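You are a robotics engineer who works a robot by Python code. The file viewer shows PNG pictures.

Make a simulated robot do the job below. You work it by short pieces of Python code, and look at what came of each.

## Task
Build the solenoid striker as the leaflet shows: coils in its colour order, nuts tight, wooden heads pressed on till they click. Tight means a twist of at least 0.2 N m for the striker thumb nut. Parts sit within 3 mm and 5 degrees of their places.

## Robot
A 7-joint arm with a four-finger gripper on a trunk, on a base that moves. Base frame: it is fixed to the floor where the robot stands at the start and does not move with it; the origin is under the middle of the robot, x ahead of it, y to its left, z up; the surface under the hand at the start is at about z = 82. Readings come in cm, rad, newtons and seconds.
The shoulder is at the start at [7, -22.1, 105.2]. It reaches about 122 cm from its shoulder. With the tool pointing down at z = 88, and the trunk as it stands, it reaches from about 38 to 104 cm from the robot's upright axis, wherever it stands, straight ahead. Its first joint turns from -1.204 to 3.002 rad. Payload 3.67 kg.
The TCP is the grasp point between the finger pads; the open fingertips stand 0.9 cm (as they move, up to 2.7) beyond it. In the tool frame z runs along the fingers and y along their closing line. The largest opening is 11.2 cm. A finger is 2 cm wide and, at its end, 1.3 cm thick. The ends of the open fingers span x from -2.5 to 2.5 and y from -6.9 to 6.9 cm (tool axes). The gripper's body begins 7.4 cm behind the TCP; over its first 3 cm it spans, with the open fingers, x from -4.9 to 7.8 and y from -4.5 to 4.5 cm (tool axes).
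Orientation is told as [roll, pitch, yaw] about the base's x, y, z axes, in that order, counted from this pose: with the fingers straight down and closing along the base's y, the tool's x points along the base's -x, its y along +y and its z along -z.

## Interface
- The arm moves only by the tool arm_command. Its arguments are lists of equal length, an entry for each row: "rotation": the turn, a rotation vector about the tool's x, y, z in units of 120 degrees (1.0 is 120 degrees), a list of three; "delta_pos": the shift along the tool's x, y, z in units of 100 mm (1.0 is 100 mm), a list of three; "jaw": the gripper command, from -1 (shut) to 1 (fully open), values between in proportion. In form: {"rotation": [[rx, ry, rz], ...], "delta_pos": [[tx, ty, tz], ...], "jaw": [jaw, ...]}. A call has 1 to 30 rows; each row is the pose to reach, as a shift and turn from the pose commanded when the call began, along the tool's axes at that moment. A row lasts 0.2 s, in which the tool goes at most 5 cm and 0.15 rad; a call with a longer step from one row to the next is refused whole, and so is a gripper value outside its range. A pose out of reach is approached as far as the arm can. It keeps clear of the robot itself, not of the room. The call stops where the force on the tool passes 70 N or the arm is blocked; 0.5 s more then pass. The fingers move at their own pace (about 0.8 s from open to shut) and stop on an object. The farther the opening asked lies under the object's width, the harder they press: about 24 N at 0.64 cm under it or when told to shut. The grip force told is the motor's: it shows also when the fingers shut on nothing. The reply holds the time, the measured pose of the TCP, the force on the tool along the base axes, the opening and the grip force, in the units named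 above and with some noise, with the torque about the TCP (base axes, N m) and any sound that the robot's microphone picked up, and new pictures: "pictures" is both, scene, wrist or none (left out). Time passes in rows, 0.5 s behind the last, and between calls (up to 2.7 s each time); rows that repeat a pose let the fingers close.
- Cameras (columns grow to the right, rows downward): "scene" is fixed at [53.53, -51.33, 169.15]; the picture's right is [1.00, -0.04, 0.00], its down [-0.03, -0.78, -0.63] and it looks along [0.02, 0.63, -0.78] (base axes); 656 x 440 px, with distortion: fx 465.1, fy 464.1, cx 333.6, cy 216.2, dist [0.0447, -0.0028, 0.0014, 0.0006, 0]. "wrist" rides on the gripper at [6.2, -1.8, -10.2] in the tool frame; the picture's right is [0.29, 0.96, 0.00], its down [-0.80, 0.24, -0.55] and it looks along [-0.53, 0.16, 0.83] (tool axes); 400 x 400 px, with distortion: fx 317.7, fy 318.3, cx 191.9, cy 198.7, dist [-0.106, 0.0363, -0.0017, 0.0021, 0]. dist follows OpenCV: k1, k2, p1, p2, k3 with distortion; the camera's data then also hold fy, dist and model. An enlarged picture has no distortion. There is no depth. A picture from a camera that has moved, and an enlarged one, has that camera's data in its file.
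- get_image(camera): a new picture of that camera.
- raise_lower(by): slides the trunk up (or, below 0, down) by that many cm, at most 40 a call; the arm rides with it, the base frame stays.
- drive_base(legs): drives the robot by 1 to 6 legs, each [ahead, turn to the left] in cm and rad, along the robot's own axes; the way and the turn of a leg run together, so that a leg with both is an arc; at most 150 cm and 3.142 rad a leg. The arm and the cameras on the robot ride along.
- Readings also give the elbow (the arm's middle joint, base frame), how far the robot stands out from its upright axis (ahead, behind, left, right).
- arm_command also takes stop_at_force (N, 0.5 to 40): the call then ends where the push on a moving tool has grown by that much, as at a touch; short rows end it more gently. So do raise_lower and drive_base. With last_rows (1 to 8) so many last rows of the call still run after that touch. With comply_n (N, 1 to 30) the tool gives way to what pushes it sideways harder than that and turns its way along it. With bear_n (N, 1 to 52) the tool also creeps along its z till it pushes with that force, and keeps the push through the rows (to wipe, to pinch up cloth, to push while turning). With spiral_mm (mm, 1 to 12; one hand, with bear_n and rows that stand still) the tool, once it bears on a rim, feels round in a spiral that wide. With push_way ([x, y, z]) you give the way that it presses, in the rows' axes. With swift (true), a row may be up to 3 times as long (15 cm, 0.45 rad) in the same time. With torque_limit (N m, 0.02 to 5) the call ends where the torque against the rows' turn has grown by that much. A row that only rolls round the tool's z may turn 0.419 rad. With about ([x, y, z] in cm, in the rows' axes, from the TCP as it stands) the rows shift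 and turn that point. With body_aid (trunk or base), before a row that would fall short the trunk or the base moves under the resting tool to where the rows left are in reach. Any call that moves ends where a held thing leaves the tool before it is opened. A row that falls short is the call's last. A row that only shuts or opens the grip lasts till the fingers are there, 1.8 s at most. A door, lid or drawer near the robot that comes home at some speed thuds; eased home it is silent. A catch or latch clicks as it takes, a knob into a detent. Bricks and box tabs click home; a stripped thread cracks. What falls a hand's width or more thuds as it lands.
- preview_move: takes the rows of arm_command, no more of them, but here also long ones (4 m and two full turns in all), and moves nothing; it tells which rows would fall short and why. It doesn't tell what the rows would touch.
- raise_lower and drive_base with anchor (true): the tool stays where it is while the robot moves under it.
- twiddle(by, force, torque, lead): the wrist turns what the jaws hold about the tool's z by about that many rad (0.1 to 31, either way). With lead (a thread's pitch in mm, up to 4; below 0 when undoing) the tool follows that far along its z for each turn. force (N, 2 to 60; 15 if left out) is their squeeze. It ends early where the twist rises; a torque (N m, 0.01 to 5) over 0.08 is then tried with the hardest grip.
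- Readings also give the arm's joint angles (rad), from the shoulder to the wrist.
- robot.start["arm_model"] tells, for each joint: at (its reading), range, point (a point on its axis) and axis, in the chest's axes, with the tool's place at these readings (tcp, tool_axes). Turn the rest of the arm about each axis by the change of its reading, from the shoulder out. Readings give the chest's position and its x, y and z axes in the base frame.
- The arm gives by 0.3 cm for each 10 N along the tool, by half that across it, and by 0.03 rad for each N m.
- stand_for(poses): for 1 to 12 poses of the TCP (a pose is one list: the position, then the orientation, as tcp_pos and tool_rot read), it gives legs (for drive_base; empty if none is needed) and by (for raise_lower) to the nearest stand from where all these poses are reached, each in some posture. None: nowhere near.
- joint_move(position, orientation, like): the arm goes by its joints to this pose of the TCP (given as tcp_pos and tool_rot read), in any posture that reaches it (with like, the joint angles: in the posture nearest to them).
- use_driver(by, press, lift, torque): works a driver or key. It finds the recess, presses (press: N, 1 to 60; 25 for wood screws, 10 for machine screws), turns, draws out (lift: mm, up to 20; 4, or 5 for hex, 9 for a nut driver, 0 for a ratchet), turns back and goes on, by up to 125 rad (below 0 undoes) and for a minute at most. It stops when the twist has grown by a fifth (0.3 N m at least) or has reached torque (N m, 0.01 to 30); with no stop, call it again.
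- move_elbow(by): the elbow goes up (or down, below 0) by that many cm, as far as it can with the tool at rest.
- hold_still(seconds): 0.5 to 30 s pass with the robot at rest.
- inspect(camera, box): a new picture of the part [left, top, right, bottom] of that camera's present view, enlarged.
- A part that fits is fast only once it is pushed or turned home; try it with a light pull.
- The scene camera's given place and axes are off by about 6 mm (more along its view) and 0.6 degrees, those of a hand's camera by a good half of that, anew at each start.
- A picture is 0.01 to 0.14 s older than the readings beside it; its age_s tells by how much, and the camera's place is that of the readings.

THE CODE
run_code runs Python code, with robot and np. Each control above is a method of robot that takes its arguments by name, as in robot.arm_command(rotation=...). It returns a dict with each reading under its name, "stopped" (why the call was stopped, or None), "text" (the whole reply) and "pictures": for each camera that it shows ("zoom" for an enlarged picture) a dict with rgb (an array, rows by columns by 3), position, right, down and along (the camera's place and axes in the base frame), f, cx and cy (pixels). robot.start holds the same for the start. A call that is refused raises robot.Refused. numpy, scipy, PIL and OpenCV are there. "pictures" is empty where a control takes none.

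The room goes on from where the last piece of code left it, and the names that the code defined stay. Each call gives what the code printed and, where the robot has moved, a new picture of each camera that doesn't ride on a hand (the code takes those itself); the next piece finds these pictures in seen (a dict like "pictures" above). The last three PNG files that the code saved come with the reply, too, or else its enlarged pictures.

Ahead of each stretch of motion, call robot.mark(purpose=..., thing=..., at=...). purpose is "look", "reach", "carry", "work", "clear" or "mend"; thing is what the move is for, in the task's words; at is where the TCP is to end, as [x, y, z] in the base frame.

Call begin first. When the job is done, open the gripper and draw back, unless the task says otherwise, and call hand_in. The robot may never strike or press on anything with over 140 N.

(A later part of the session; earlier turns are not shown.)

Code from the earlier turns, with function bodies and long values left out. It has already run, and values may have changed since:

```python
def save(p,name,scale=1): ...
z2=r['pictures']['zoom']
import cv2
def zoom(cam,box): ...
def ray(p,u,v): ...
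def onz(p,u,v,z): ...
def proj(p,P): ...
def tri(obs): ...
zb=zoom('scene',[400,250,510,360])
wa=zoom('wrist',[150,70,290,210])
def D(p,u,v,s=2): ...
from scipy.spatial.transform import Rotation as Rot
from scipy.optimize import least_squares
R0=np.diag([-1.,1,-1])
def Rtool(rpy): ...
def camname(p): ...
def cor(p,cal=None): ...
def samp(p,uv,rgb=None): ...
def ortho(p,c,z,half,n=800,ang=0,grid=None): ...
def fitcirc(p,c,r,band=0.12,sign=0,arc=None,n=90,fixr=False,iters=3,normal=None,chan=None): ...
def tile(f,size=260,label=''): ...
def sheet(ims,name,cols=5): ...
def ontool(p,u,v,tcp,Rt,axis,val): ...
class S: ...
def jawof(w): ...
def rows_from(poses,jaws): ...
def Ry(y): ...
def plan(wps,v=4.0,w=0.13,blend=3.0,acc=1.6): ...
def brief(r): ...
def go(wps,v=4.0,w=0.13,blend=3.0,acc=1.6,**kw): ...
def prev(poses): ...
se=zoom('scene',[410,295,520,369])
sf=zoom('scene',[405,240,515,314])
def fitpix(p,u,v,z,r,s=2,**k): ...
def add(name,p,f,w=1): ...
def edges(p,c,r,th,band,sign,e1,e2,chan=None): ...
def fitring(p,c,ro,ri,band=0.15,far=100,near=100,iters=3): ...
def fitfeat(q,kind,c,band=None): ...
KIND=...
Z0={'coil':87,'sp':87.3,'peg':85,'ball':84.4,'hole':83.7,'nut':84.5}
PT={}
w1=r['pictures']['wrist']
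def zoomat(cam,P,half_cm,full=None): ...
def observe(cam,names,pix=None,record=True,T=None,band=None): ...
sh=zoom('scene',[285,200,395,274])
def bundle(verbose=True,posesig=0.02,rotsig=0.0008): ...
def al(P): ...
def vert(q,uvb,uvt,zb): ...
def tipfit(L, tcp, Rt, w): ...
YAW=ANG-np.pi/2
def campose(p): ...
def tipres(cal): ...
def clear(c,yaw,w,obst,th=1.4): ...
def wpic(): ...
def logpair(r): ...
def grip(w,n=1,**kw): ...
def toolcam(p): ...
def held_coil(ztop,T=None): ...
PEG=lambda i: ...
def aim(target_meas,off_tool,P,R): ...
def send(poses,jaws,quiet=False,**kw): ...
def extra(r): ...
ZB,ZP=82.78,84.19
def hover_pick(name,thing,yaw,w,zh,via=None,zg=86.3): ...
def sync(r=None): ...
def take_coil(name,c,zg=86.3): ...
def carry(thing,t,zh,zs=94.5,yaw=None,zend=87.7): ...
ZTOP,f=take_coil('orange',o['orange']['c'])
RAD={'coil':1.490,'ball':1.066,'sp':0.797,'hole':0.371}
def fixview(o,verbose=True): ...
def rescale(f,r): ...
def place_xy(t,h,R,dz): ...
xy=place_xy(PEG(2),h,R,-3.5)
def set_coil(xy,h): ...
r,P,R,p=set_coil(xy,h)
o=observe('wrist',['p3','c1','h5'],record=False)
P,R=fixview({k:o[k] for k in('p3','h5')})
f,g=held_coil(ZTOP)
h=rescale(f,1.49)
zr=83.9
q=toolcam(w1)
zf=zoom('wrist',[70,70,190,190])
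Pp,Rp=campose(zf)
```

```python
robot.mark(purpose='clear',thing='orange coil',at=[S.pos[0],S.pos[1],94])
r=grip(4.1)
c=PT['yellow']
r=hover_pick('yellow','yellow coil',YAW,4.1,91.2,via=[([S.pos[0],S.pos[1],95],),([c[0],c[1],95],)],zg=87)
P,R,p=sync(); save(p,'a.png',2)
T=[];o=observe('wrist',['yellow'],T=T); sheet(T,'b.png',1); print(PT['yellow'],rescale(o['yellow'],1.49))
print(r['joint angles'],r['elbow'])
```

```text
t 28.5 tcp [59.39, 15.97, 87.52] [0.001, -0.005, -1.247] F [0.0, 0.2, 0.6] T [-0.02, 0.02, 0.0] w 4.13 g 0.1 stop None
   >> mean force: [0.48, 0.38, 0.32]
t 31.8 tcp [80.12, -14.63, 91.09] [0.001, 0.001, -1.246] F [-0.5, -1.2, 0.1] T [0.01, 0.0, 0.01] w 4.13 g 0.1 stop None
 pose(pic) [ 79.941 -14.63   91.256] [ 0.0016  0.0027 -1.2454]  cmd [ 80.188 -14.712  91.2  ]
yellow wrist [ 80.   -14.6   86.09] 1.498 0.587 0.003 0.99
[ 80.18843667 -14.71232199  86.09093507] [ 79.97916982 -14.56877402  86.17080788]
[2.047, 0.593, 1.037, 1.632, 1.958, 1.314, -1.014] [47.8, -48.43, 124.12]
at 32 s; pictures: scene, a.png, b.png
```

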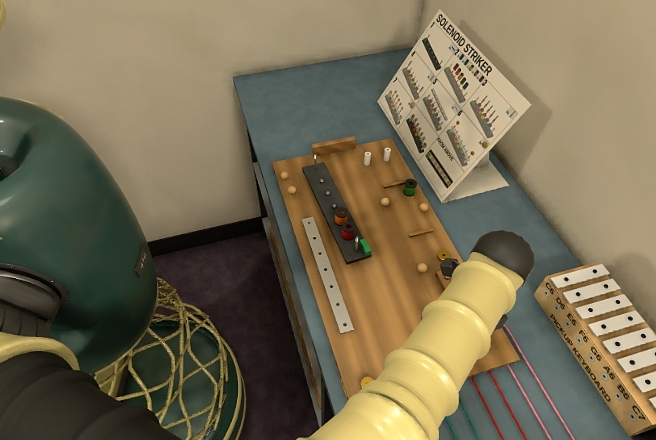

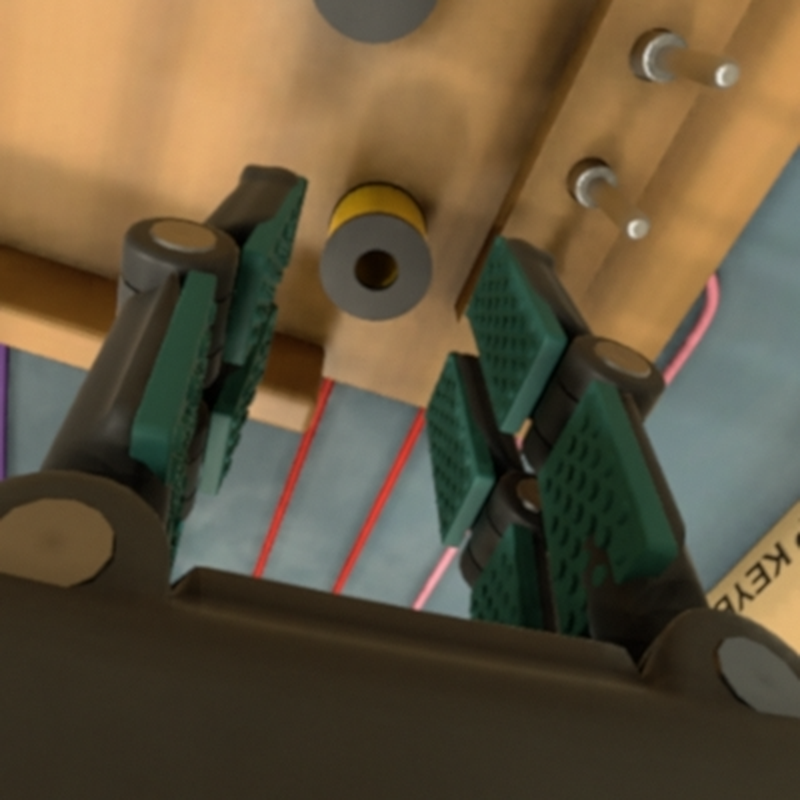

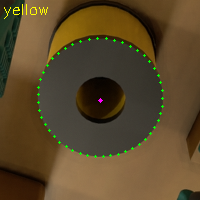

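```python
wp_pl=zoom('wrist',[270,0,400,130]); ss_far=zoom('scene',[265,135,375,209]); ss_near=zoom('scene',[295,195,405,269])
def take_coil(c,dz=0.2):
    r=go([([c[0],c[1],c[2]+2.7],),([c[0],c[1],c[2]+dz],)],v=1.2,blend=0.4,stop_at_force=6)
    assert not r['stopped']
    r=grip(2.2); P,R,p=sync(); f,g=held_coil(-dz); h=rescale(f,1.49); print('held',h.round(3))
    assert 2.45<r['width']<2.9 and f['inl']>0.6
    return h
def held_coil(ztop,T=None):
    p=zoom('wrist',[125,95,250,230]); q=toolcam(p)
    f=fitring(q,[0,0,ztop],1.495,0.59,band=0.3,far=70); f=fitring(q,f['c'],1.495,0.59,band=0.1,far=70)
    if T is not None: T+= [tile(f,400)]
    print('held top',f['c'].round(3),round(f['r'],3),round(f['ri'],3),round(f['inl'],2))
    return f,None
h=take_coil(rescale(o['yellow'],1.49),0.85)
r=carry('yellow coil',PEG(3),93,zs=96,zend=88.3)
P,R,p=sync(); save(p,'a.png',2)
f,g=held_coil(h[2]); h=rescale(f,1.49); print(h)
T=[];o=observe('wrist',['p4','h6','b3'],T=T); sheet(T,'b.png',3)
P,R=fixview(o); xy=place_xy(PEG(3),h,R,-3.5); print(xy-S.pos[:2])
```

```text
t 33.9 tcp [80.24, -14.56, 86.95] [0.001, 0.001, -1.246] F [0.4, -0.3, 0.8] T [0.01, 0.04, -0.02] w 4.13 g 0.1 stop None
t 35.4 tcp [80.18, -14.48, 87.02] [0.001, 0.003, -1.246] F [0.0, 0.5, -0.3] T [0.0, 0.02, 0.0] w 2.78 g 19.3 stop None
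   >> mean force: [0.0, 0.1, 0.08]
 pose(pic) [ 80.18  -14.644  87.114] [-1.0000e-04  2.5000e-03 -1.2446e+00]  cmd [ 79.979 -14.569  87.021]
held top [ 0.051 -0.052 -0.85 ] 1.506 0.591 0.98
held [-0.018 -0.069 -0.726]
t 38.8 tcp [57.95, 20.25, 92.85] [0.001, 0.001, -1.246] F [0.5, -0.7, -0.3] T [0.03, -0.02, 0.0] w 2.78 g 19.0 stop None
 pose(pic) [57.948 20.314 92.949] [ 1.0000e-03  3.7000e-03 -1.2463e+00]  cmd [57.93  20.217 93.   ]
held top [-0.015 -0.068 -0.726] 1.488 0.588 1.0
[-0.00814829 -0.06613799 -0.73736576]
p4 wrist [56.56 24.47 84.9 ] 0.412 0 0.003 0.98
h6 wrist [51.88 16.42 83.36] 0.373 0 0.002 1.0
b3 wrist [70.52 22.18 83.7 ] 1.065 0 0.008 1.0
 view fix [-0.014 -0.076 -0.064] [-0.0003 -0.0002  0.0015] res [-0.5 -0.1  0.5  0.2 -0.1 -0.1 -0.6]
[ 0.06182157 -0.01923087]
at 39 s; pictures: scene, a.png, b.png
```

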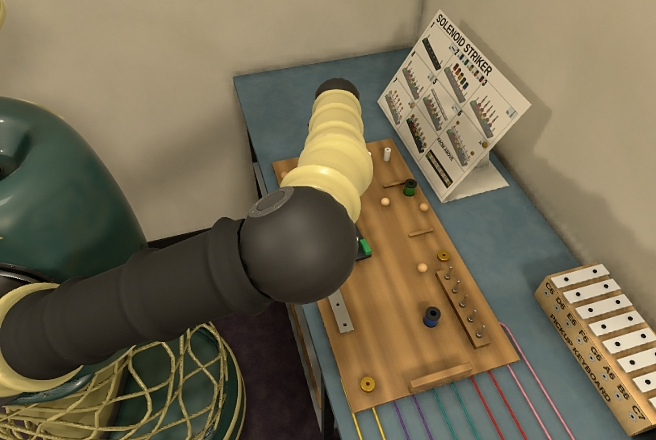

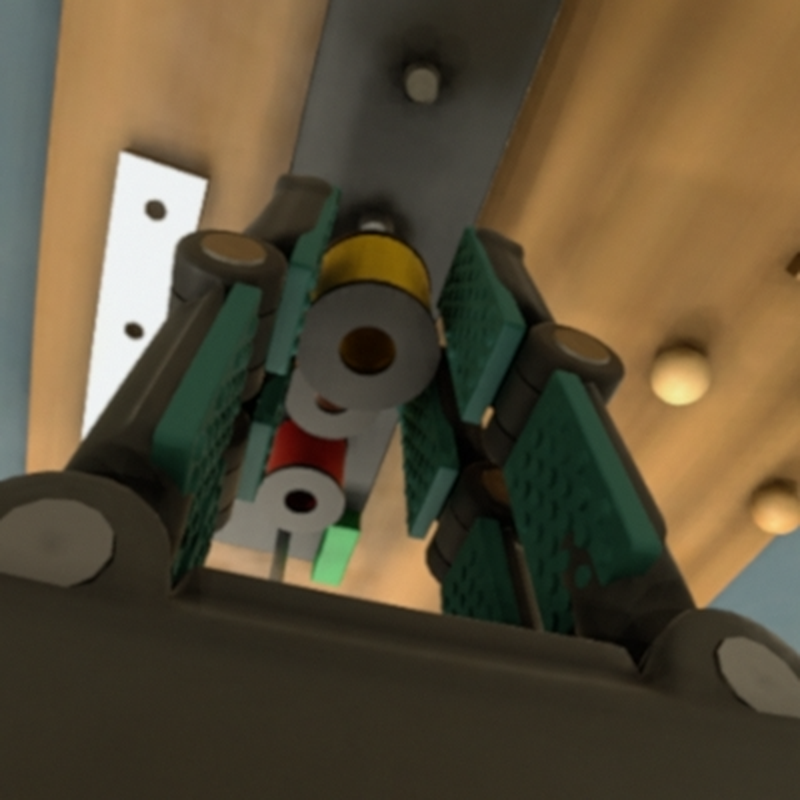

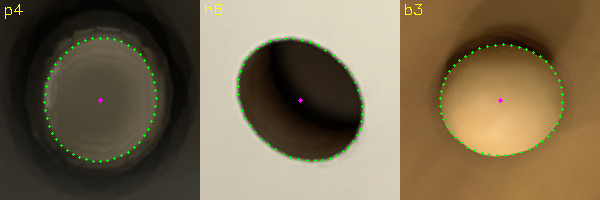

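```python
def seat_coil(i,xy,h,refs,thing):
    r,P,R,p=set_coil(xy,h); save(p,'a.png',2)
    o=observe('wrist',refs,record=False); P,R=fixview(o); f,g=held_coil(h[2]); h2=rescale(f,1.49); top=P+R@R0@h2
    print('coil top',top.round(2),PEG(i).round(2))
    ok=abs(top[2]-87.52)<0.17 and np.linalg.norm(top[:2]-PEG(i)[:2])<0.2
    assert ok
    robot.mark(purpose='clear',thing=thing,at=[S.pos[0],S.pos[1],94.5]); grip(4.3)
seat_coil(3,xy,h,['p4','c2'],'yellow coil')
c=PT['green']
r=hover_pick('green','green coil',YAW,4.3,90.2,via=[([S.pos[0],S.pos[1],94],),([c[0],c[1],94],)])
P,R,p=sync(); save(p,'b.png',2)
T=[];o=observe('wrist',['green','b2'],T=T); sheet(T,'c.png',2); print(PT['green'],rescale(o['green'],1.49))
```

```text
t 41.8 tcp [58.05, 20.42, 88.33] [0.001, 0.001, -1.246] F [0.8, -0.4, 1.6] T [-0.04, 0.03, 0.05] w 2.78 g 18.9 stop stopped in row 9: the force on the tool changed by as much as was asked; the commanded pose now lies on the row's line, as far along as the tool got
 pose(pic) [57.964 20.155 88.276] [ 4.0000e-04  2.4000e-03 -1.2449e+00]  cmd [57.995 20.219 88.3  ]
expected z 88.23736575816059
p4 wrist [56.48 24.28 84.9 ] 0.409 0 0.003 0.98
c2 wrist [59.3  15.94 87.5 ] 1.492 0.592 0.003 0.93
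 view fix [ 0.043  0.103 -0.008] [ 0.0003 -0.0002 -0.0008] res [ 0.5 -0.  -0.3 -0.1  0.1]
held top [-0.002 -0.066 -0.737] 1.493 0.588 0.98
coil top [57.94 20.25 87.56] [57.93 20.22 84.9 ]
t 42.4 tcp [58.07, 20.4, 88.31] [0.001, 0.001, -1.246] F [0.7, -0.6, 1.2] T [0.0, 0.0, -0.01] w 4.32 g 0.1 stop None
   >> mean force: [0.02, -0.28, 0.19]
t 44.6 tcp [76.98, 25.97, 90.09] [-0.001, 0.001, -1.246] F [-0.2, 0.4, -0.4] T [0.01, -0.01, 0.0] w 4.32 g 0.1 stop None
 pose(pic) [76.862 25.887 90.122] [-1.200e-03  2.500e-03 -1.246e+00]  cmd [76.934 25.941 90.2  ]
green wrist [76.88 25.9  86.09] 1.493 0.592 0.002 0.99
b2 wrist [79.54 20.15 83.68] 1.067 0 0.007 1.0
[76.93388801 25.94101538 86.09116964] [76.87449266 25.90971204 86.11877619]
at 45 s; pictures: scene, a.png, b.png, c.png
```

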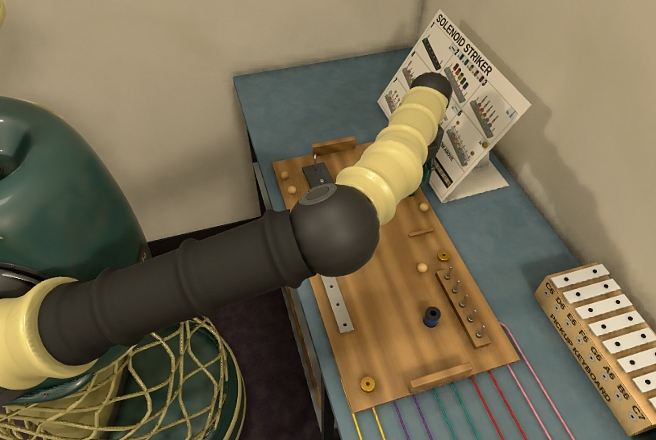

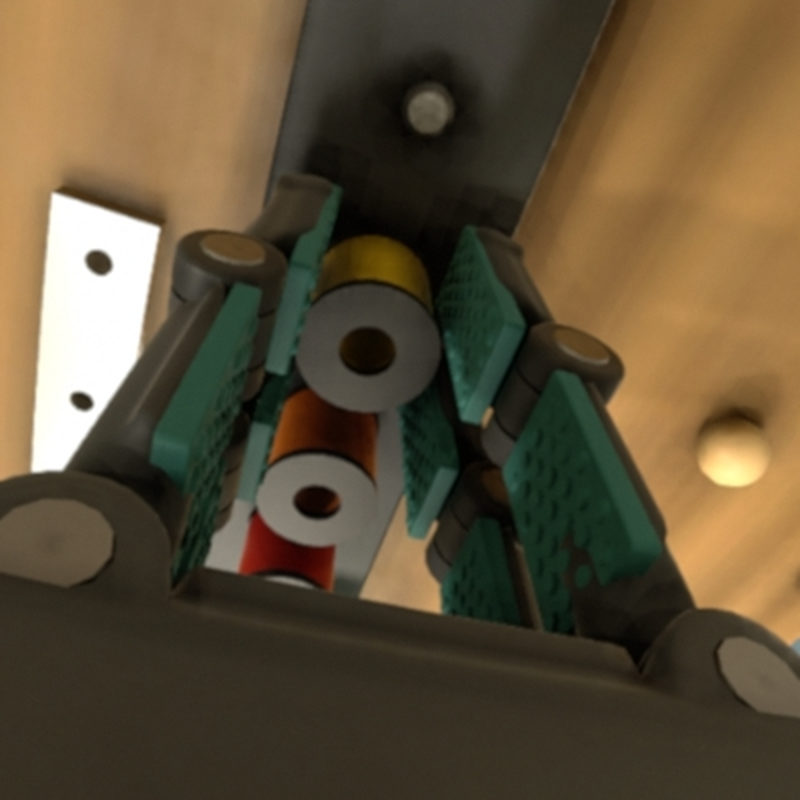

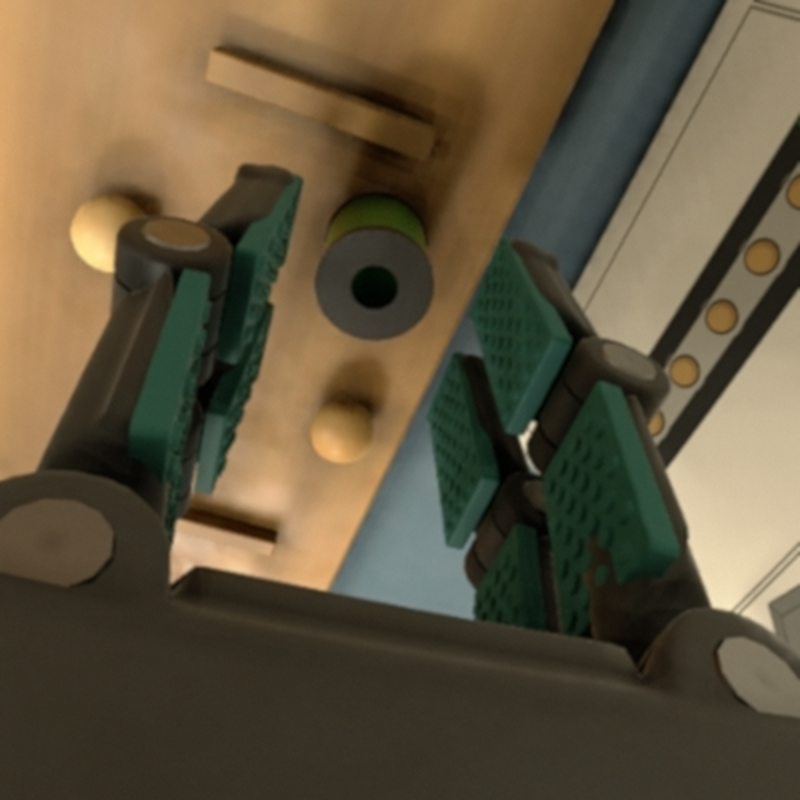

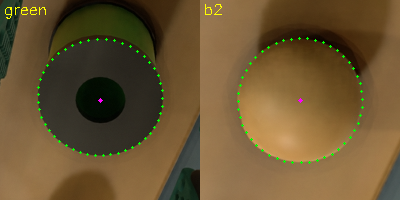

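```python
h=take_coil(rescale(o['green'],1.49),0.5)
r=carry('green coil',PEG(4),92.6,zs=95,zend=88)
P,R,p=sync(); save(p,'b.png',2)
f,g=held_coil(h[2]); h=rescale(f,1.49); print(h)
T=[];o=observe('wrist',['p5','c2','h6'],T=T); sheet(T,'c.png',3)
good={k:v for k,v in o.items() if v['inl']>0.75}; assert 'p5' in good and np.linalg.norm(o['p5']['c']-PT['p5'])<0.3
P,R=fixview(good); xy=place_xy(PEG(4),h,R,-3.5); print(xy-S.pos[:2])
seat_coil(4,xy,h,['p5','c3'],'green coil')
c=PT['blue']
r=hover_pick('blue','blue coil',YAW,4.3,90.2,via=[([S.pos[0],S.pos[1],95.5],),([c[0],c[1],94.5],)])
P,R,p=sync(); save(p,'b.png',2)
T=[];o=observe('wrist',['blue'],T=T); sheet(T,'c.png',1); print(PT['blue'],rescale(o['blue'],1.49))
```

```text
t 46.4 tcp [76.99, 26.08, 86.58] [-0.001, 0.001, -1.246] F [0.4, -0.3, -1.0] T [0.03, 0.02, 0.01] w 4.32 g 0.0 stop None
t 47.2 tcp [77.01, 26.03, 86.53] [-0.001, 0.001, -1.246] F [0.6, -0.2, 0.2] T [0.01, 0.01, 0.01] w 2.61 g 13.9 stop None
   >> mean force: [0.03, 0.36, -0.3]
 pose(pic) [76.761 26.057 86.577] [-9.0000e-04  3.4000e-03 -1.2461e+00]  cmd [76.874 25.91  86.619]
held top [-0.006 -0.02  -0.5  ] 1.498 0.593 0.96
held [-0.04  -0.029 -0.439]
t 49.6 tcp [56.73, 24.29, 92.47] [-0.003, 0.0, -1.247] F [0.7, 0.4, 0.3] T [-0.01, 0.01, 0.0] w 2.61 g 14.0 stop None
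 pose(pic) [56.66  24.363 92.65 ] [-0.0024  0.0025 -1.2459]  cmd [56.529 24.394 92.6  ]
held top [-0.041 -0.028 -0.439] 1.494 0.59 0.95
[-0.05632708 -0.03157073 -0.41215129]
p5 wrist [55.12 28.67 84.9 ] 0.411 0 0.002 1.0
c2 wrist [59.35 16.09 87.5 ] 1.502 0.594 0.003 0.83
h6 wrist [51.84 16.41 83.36] 0.372 0 0.002 1.0
 view fix [ 0.027 -0.115 -0.096] [ 0.0002 -0.0011 -0.    ] res [ 0.  -0.1 -0.9 -0.2  0.6  0.8  0.4]
[-0.10272232  0.09603706]
t 52.7 tcp [56.73, 24.54, 87.96] [-0.001, 0.002, -1.247] F [-0.6, 0.4, -0.3] T [0.02, 0.02, -0.03] w 2.61 g 13.2 stop stopped in row 9: the force on the tool changed by as much as was asked; the commanded pose now lies on the row's line, as far along as the tool got
 pose(pic) [56.628 24.383 87.912] [ 0.      0.003  -1.2467]  cmd [56.584 24.345 87.937]
expected z 87.91215128661788
p5 wrist [55.14 28.57 84.9 ] 0.407 0 0.002 1.0
c3 wrist [57.95 20.25 87.5 ] 1.486 0.589 0.003 0.91
 view fix [-0.016 -0.007  0.026] [ 0.0002 -0.0003 -0.0012] res [ 0.5  0.1 -0.5 -0.1 -0.1]
held top [-0.054 -0.032 -0.412] 1.492 0.59 0.95
coil top [56.56 24.42 87.54] [56.53 24.39 84.9 ]
t 53.3 tcp [56.55, 24.48, 87.97] [-0.001, 0.002, -1.247] F [-0.2, -0.5, -0.8] T [0.03, 0.0, -0.03] w 4.33 g 0.1 stop None
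   >> mean force: [-0.05, -0.1, -0.06]
t 56.7 tcp [76.23, -8.96, 90.17] [-0.001, 0.002, -1.247] F [-0.8, 0.2, -0.5] T [0.03, 0.01, 0.0] w 4.33 g 0.1 stop None
 pose(pic) [76.158 -9.052 90.258] [-0.0026  0.0044 -1.2467]  cmd [76.204 -9.084 90.2  ]
blue wrist [76.11 -9.11 86.09] 1.496 0.592 0.002 0.99
[76.20416043 -9.08380783 86.09092354] [76.0978241  -9.08540881 86.15530422]
at 57 s; pictures: scene, a.png, b.png, c.png
```

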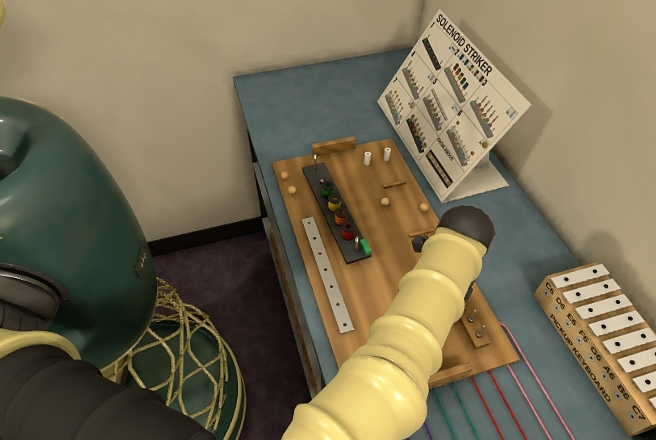

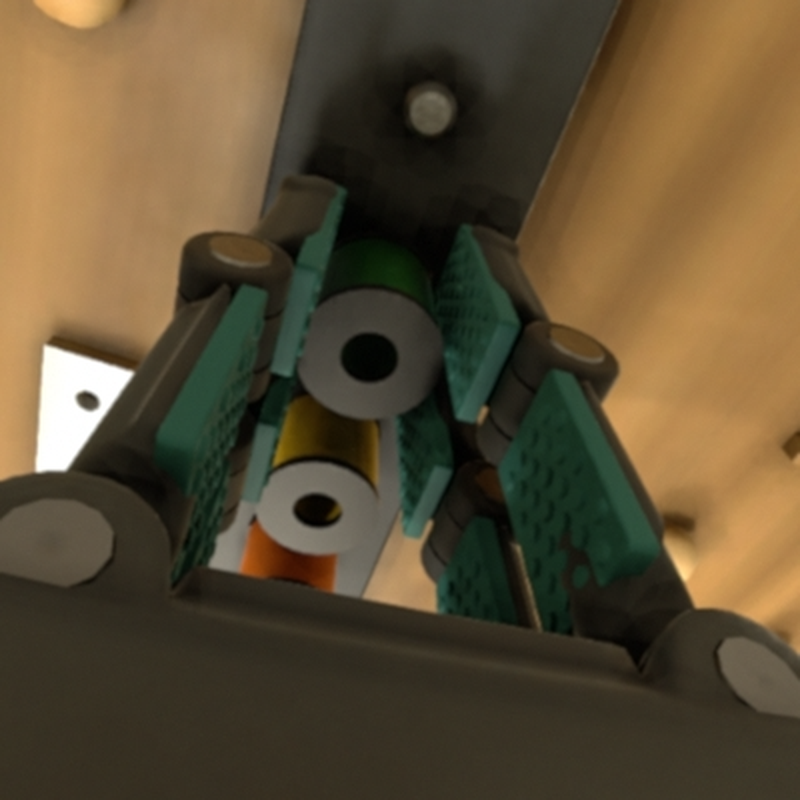

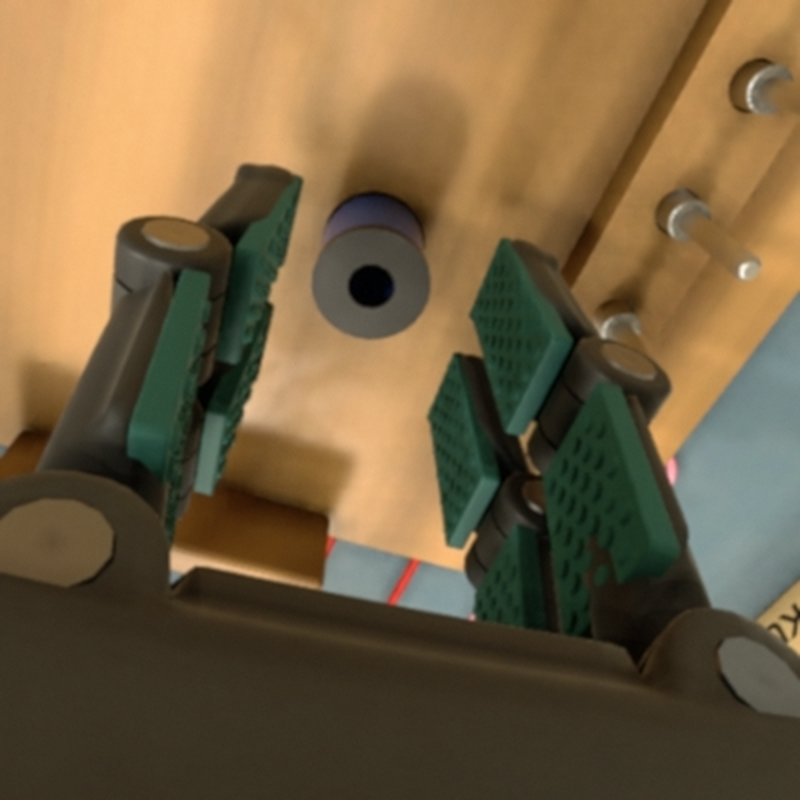

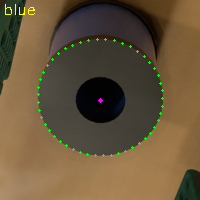

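```python
wp_pl2=zoom('wrist',[300,20,400,150])
h=take_coil(rescale(o['blue'],1.49),0.5)
r=carry('blue coil',PEG(5),94.2,zs=96.5,zend=88)
P,R,p=sync(); save(p,'a.png',2)
f,g=held_coil(h[2]); h=rescale(f,1.49); print(h)
T=[];o=observe('wrist',['p5','c3','c2','b4'],T=T,record=False); sheet(T,'c.png',4)
for n in o: print(n,(o[n]['c']-PT[n]).round(3))
```

```text
t 58.5 tcp [76.15, -9.02, 86.47] [-0.001, 0.0, -1.247] F [-0.4, 0.1, -0.5] T [0.0, 0.02, -0.01] w 4.33 g 0.1 stop None
t 59.5 tcp [76.17, -9.08, 86.63] [-0.001, 0.002, -1.247] F [0.4, 0.0, 0.4] T [-0.02, 0.05, -0.02] w 2.79 g 18.9 stop None
   >> mean force: [0.29, 0.04, 0.45]
 pose(pic) [76.151 -9.082 86.71 ] [-0.0035  0.0023 -1.2457]  cmd [76.098 -9.085 86.655]
held top [-0.022 -0.024 -0.5  ] 1.497 0.59 1.0
held [-0.053 -0.032 -0.446]
t 63.8 tcp [55.18, 28.66, 94.2] [-0.001, 0.002, -1.247] F [0.8, -0.2, -0.2] T [0.02, -0.01, 0.03] w 2.79 g 19.0 stop None
 pose(pic) [55.049 28.547 94.119] [-0.0013  0.0029 -1.2442]  cmd [55.141 28.564 94.2  ]
held top [-0.05  -0.032 -0.446] 1.492 0.589 0.97
[-0.05656783 -0.03375555 -0.43444528]
p5 wrist [55.05 28.65 84.9 ] 0.432 0 0.019 0.71
c3 wrist [57.91 20.25 87.5 ] 1.492 0.589 0.003 0.93
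c2 wrist [59.3  16.08 87.5 ] 1.488 0.589 0.003 0.89
b4 wrist [47.62 26.56 83.7 ] 1.067 0 0.005 0.96
p5 [-0.092  0.084  0.   ]
c3 [-0.016  0.028  0.   ]
c2 [-0.031  0.031  0.   ]
b4 [-0.059 -0.032  0.022]
at 64 s; pictures: scene, a.png, c.png
```

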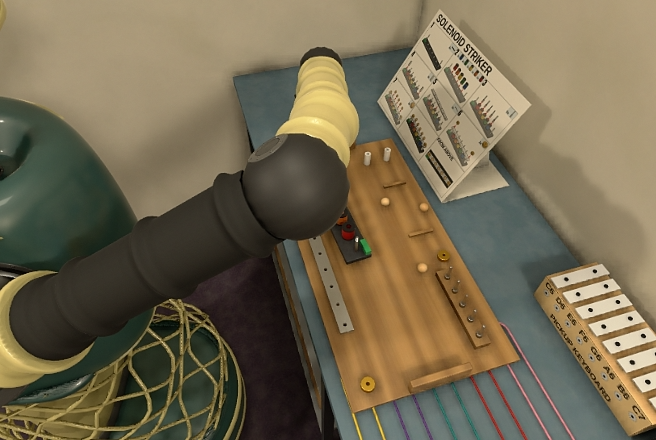

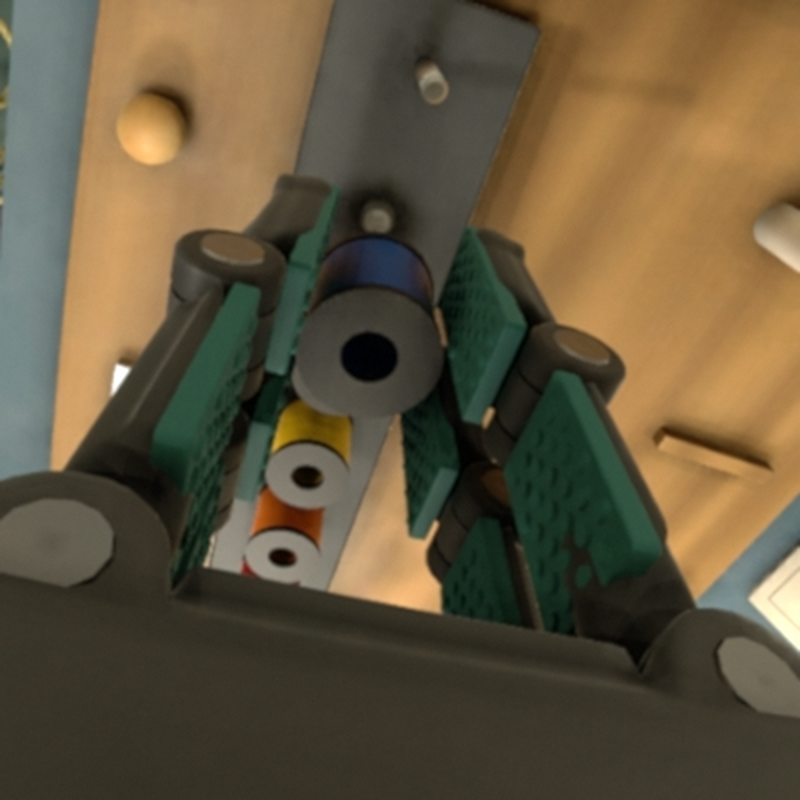

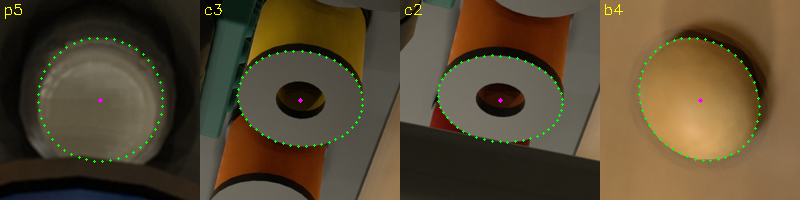

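```python
ws_far=zoom('wrist',[180,5,250,75])
P,R=fixview({k:o[k] for k in('c3','c2','b4')}); WS_FAR_FIX=P-campose(ws_far)[0]; xy=place_xy(PEG(5),h,R,-3.5); print(xy-S.pos[:2])
r,P,R,p=set_coil(xy,h)
o=observe('wrist',['c4'],record=False); P,R=fixview(o); f,g=held_coil(h[2]); h2=rescale(f,1.49); top=P+R@R0@h2
print('coil top',top.round(2),PEG(5).round(2))
ws_far2=zoom('wrist',[190,30,290,130]); WS_FAR2_FIX=P-campose(ws_far2)[0]
save(p,'a.png',2); save(wp_pl,'b.png',2); sheet([cv2.resize(x['rgb'],(640,640)) for x in (ws_far,ws_far2,wp_pl2)],'c.png',3)
```

```text
view fix [0.036 0.002 0.003] [-0.0002 -0.0021 -0.0027] res [-1.3  0.1  0.6  0.3  0.4 -0.   0.9 -0.5  0.3]
[ 0.10676685 -0.0361158 ]
t 67.4 tcp [55.29, 28.53, 88.0] [-0.001, 0.002, -1.247] F [-0.1, -0.1, 0.9] T [0.0, 0.04, 0.0] w 2.79 g 18.8 stop stopped in row 9: the force on the tool changed by as much as was asked; the commanded pose now lies on the row's line, as far along as the tool got
 pose(pic) [55.124 28.64  88.153] [-1.2000e-03  4.0000e-03 -1.2464e+00]  cmd [55.191 28.514 88.072]
expected z 87.93444527532056
c4 wrist [56.53 24.4  87.5 ] 1.519 0.596 0.003 0.91
 view fix [ 0.056 -0.115 -0.128] [0.0002 0.0001 0.0001] res [0. 0. 2.]
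held top [-0.056 -0.035 -0.434] 1.495 0.591 0.97
coil top [55.12 28.59 87.63] [55.14 28.56 84.9 ]
at 67 s; pictures: scene, a.png, b.png, c.png
```

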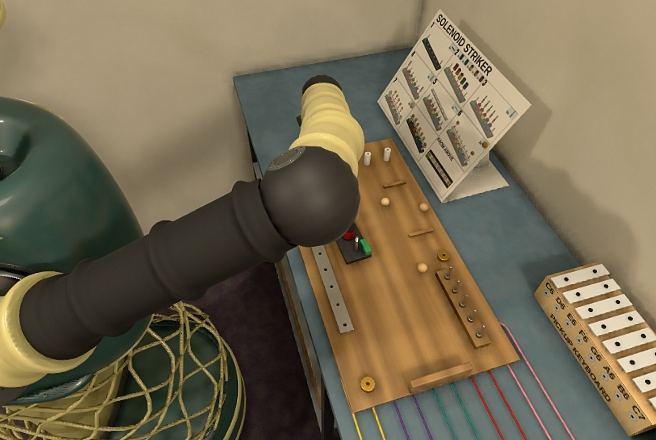

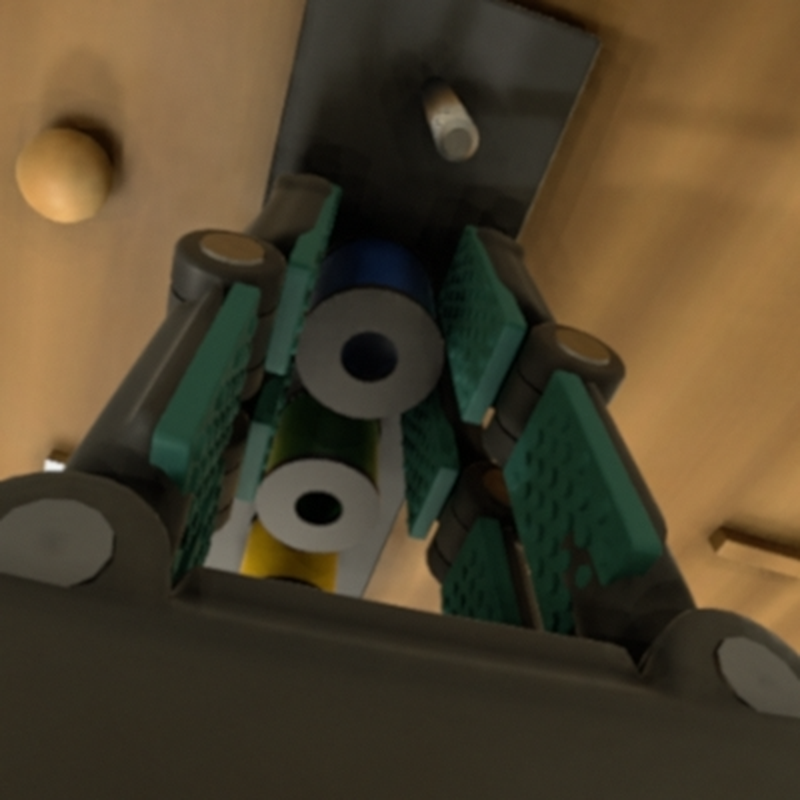

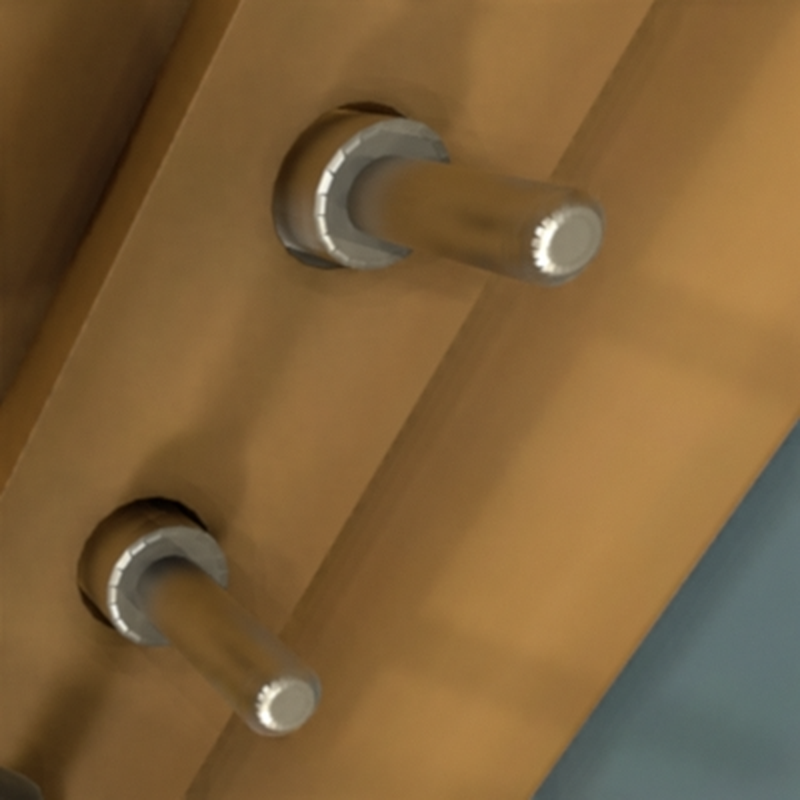

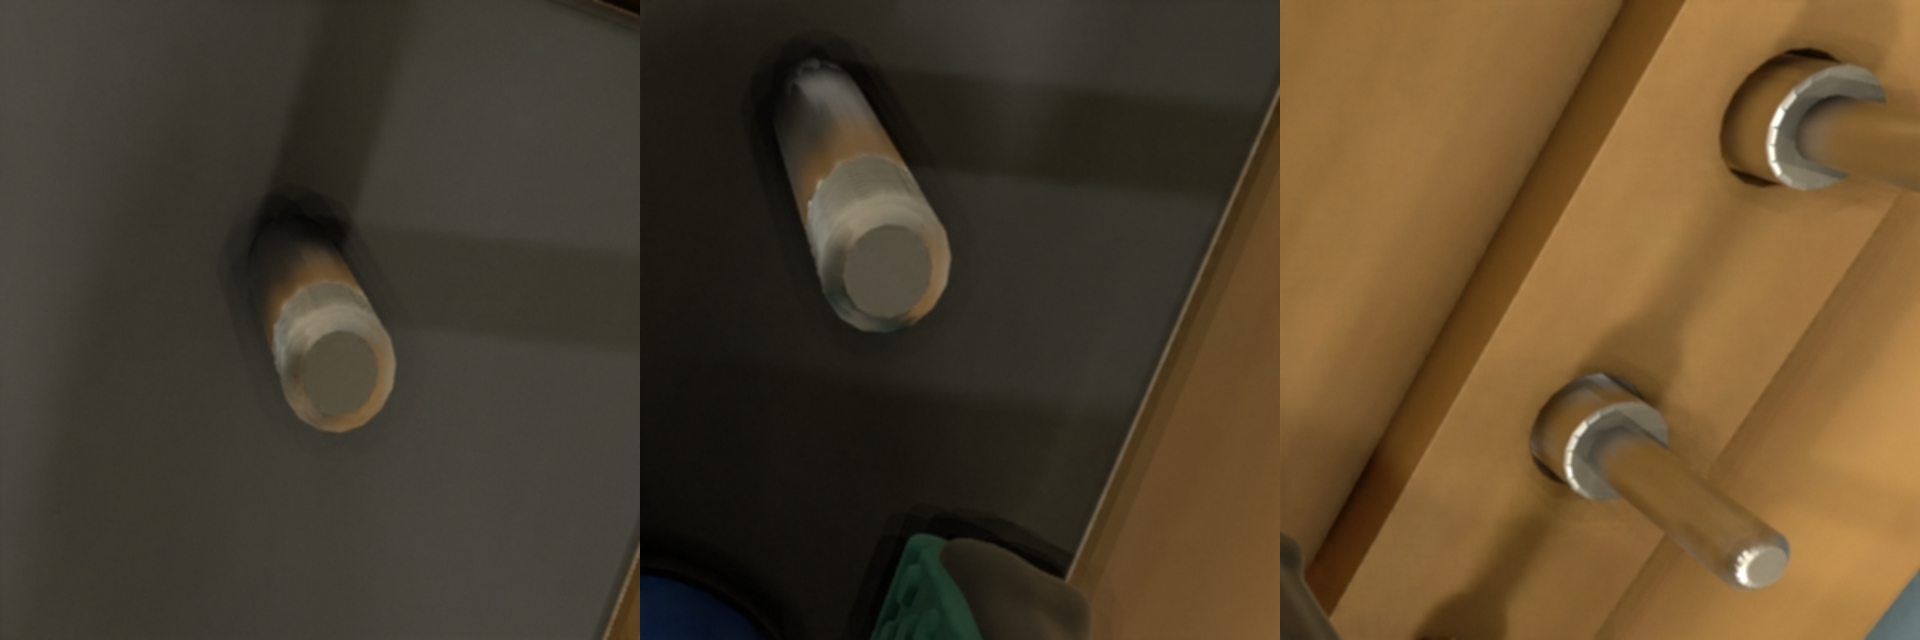

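```python
import inspect as _i
_ff=fitfeat
def fitfeat(q,kind,c,band=None):
    if kind=='rod': return fitcirc(q,c,0.21,band=min(band or 0.06,0.12),sign=-1)
    if kind=='stud': return fitcirc(q,c,0.2,band=min(band or 0.05,0.08),sign=0)
    return _ff(q,kind,c,band)
for i in range(1,6): KIND['r%d'%i]='rod'
KIND['s1']=KIND['s2']='stud'; Z0.update(rod=87.9,stud=89.3)
T=[]
def manual(n,p,u,v,s=2,z=None):
    q=cor(p); c=onz(*D(q,u,v,s),z or Z0[KIND[n]]); f=fitfeat(q,KIND[n],c); 
    if np.linalg.norm(f['c']-c)>0.04: print('  keep manual'); f['c']=c; f['uv']=np.array(D(q,u,v,s)[1:])
    T.append(tile(f,200,label=n)); add(n,p,f); PT.setdefault(n,f['c']); print(n,camname(p),f['c'].round(2),round(f['r'],3),round(f['inl'],2))
for a_ in [('r5',se,885,370),('r4',se,783,184),('r1',sf,554,327),('r2',sf,645,489),('r3',sf,739,660),('r5',wp_pl,286,705),('r4',wp_pl,567,240),('r4',wp_pl2,481,566,1.6),
           ('s2',ws_far,339,373,1.6),('s2',ws_far2,248,271,1.6),('s2',wa,610,457),('s1',sh,860,449)]: manual(*a_)
sheet(T,'a.png',6); save(ss_far,'b.png',2); save(ss_near,'c.png',2)
```

```text
r5 scene [ 84.91 -12.85  87.9 ] 0.21 0.96
r4 scene [84.01 -9.55 87.9 ] 0.207 0.96
r1 scene [81.32  0.33 87.9 ] 0.212 0.92
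r2 scene [82.22 -2.96 87.9 ] 0.21 0.89
r3 scene [83.11 -6.27 87.9 ] 0.208 0.94
r5 wrist [83.86 -9.65 87.9 ] 0.216 0.91
r4 wrist [82.94 -6.26 87.9 ] 0.217 0.92
r4 wrist [82.3  -3.18 87.9 ] 0.213 0.88
s2 wrist [53.59 33.   89.3 ] 0.199 0.99
s2 wrist [53.59 33.12 89.3 ] 0.204 0.99
s2 wrist [53.71 32.96 89.3 ] 0.257 0.96
s1 scene [62.23  7.4  89.3 ] 0.269 0.93
at 67 s; pictures: a.png, b.png, c.png
```

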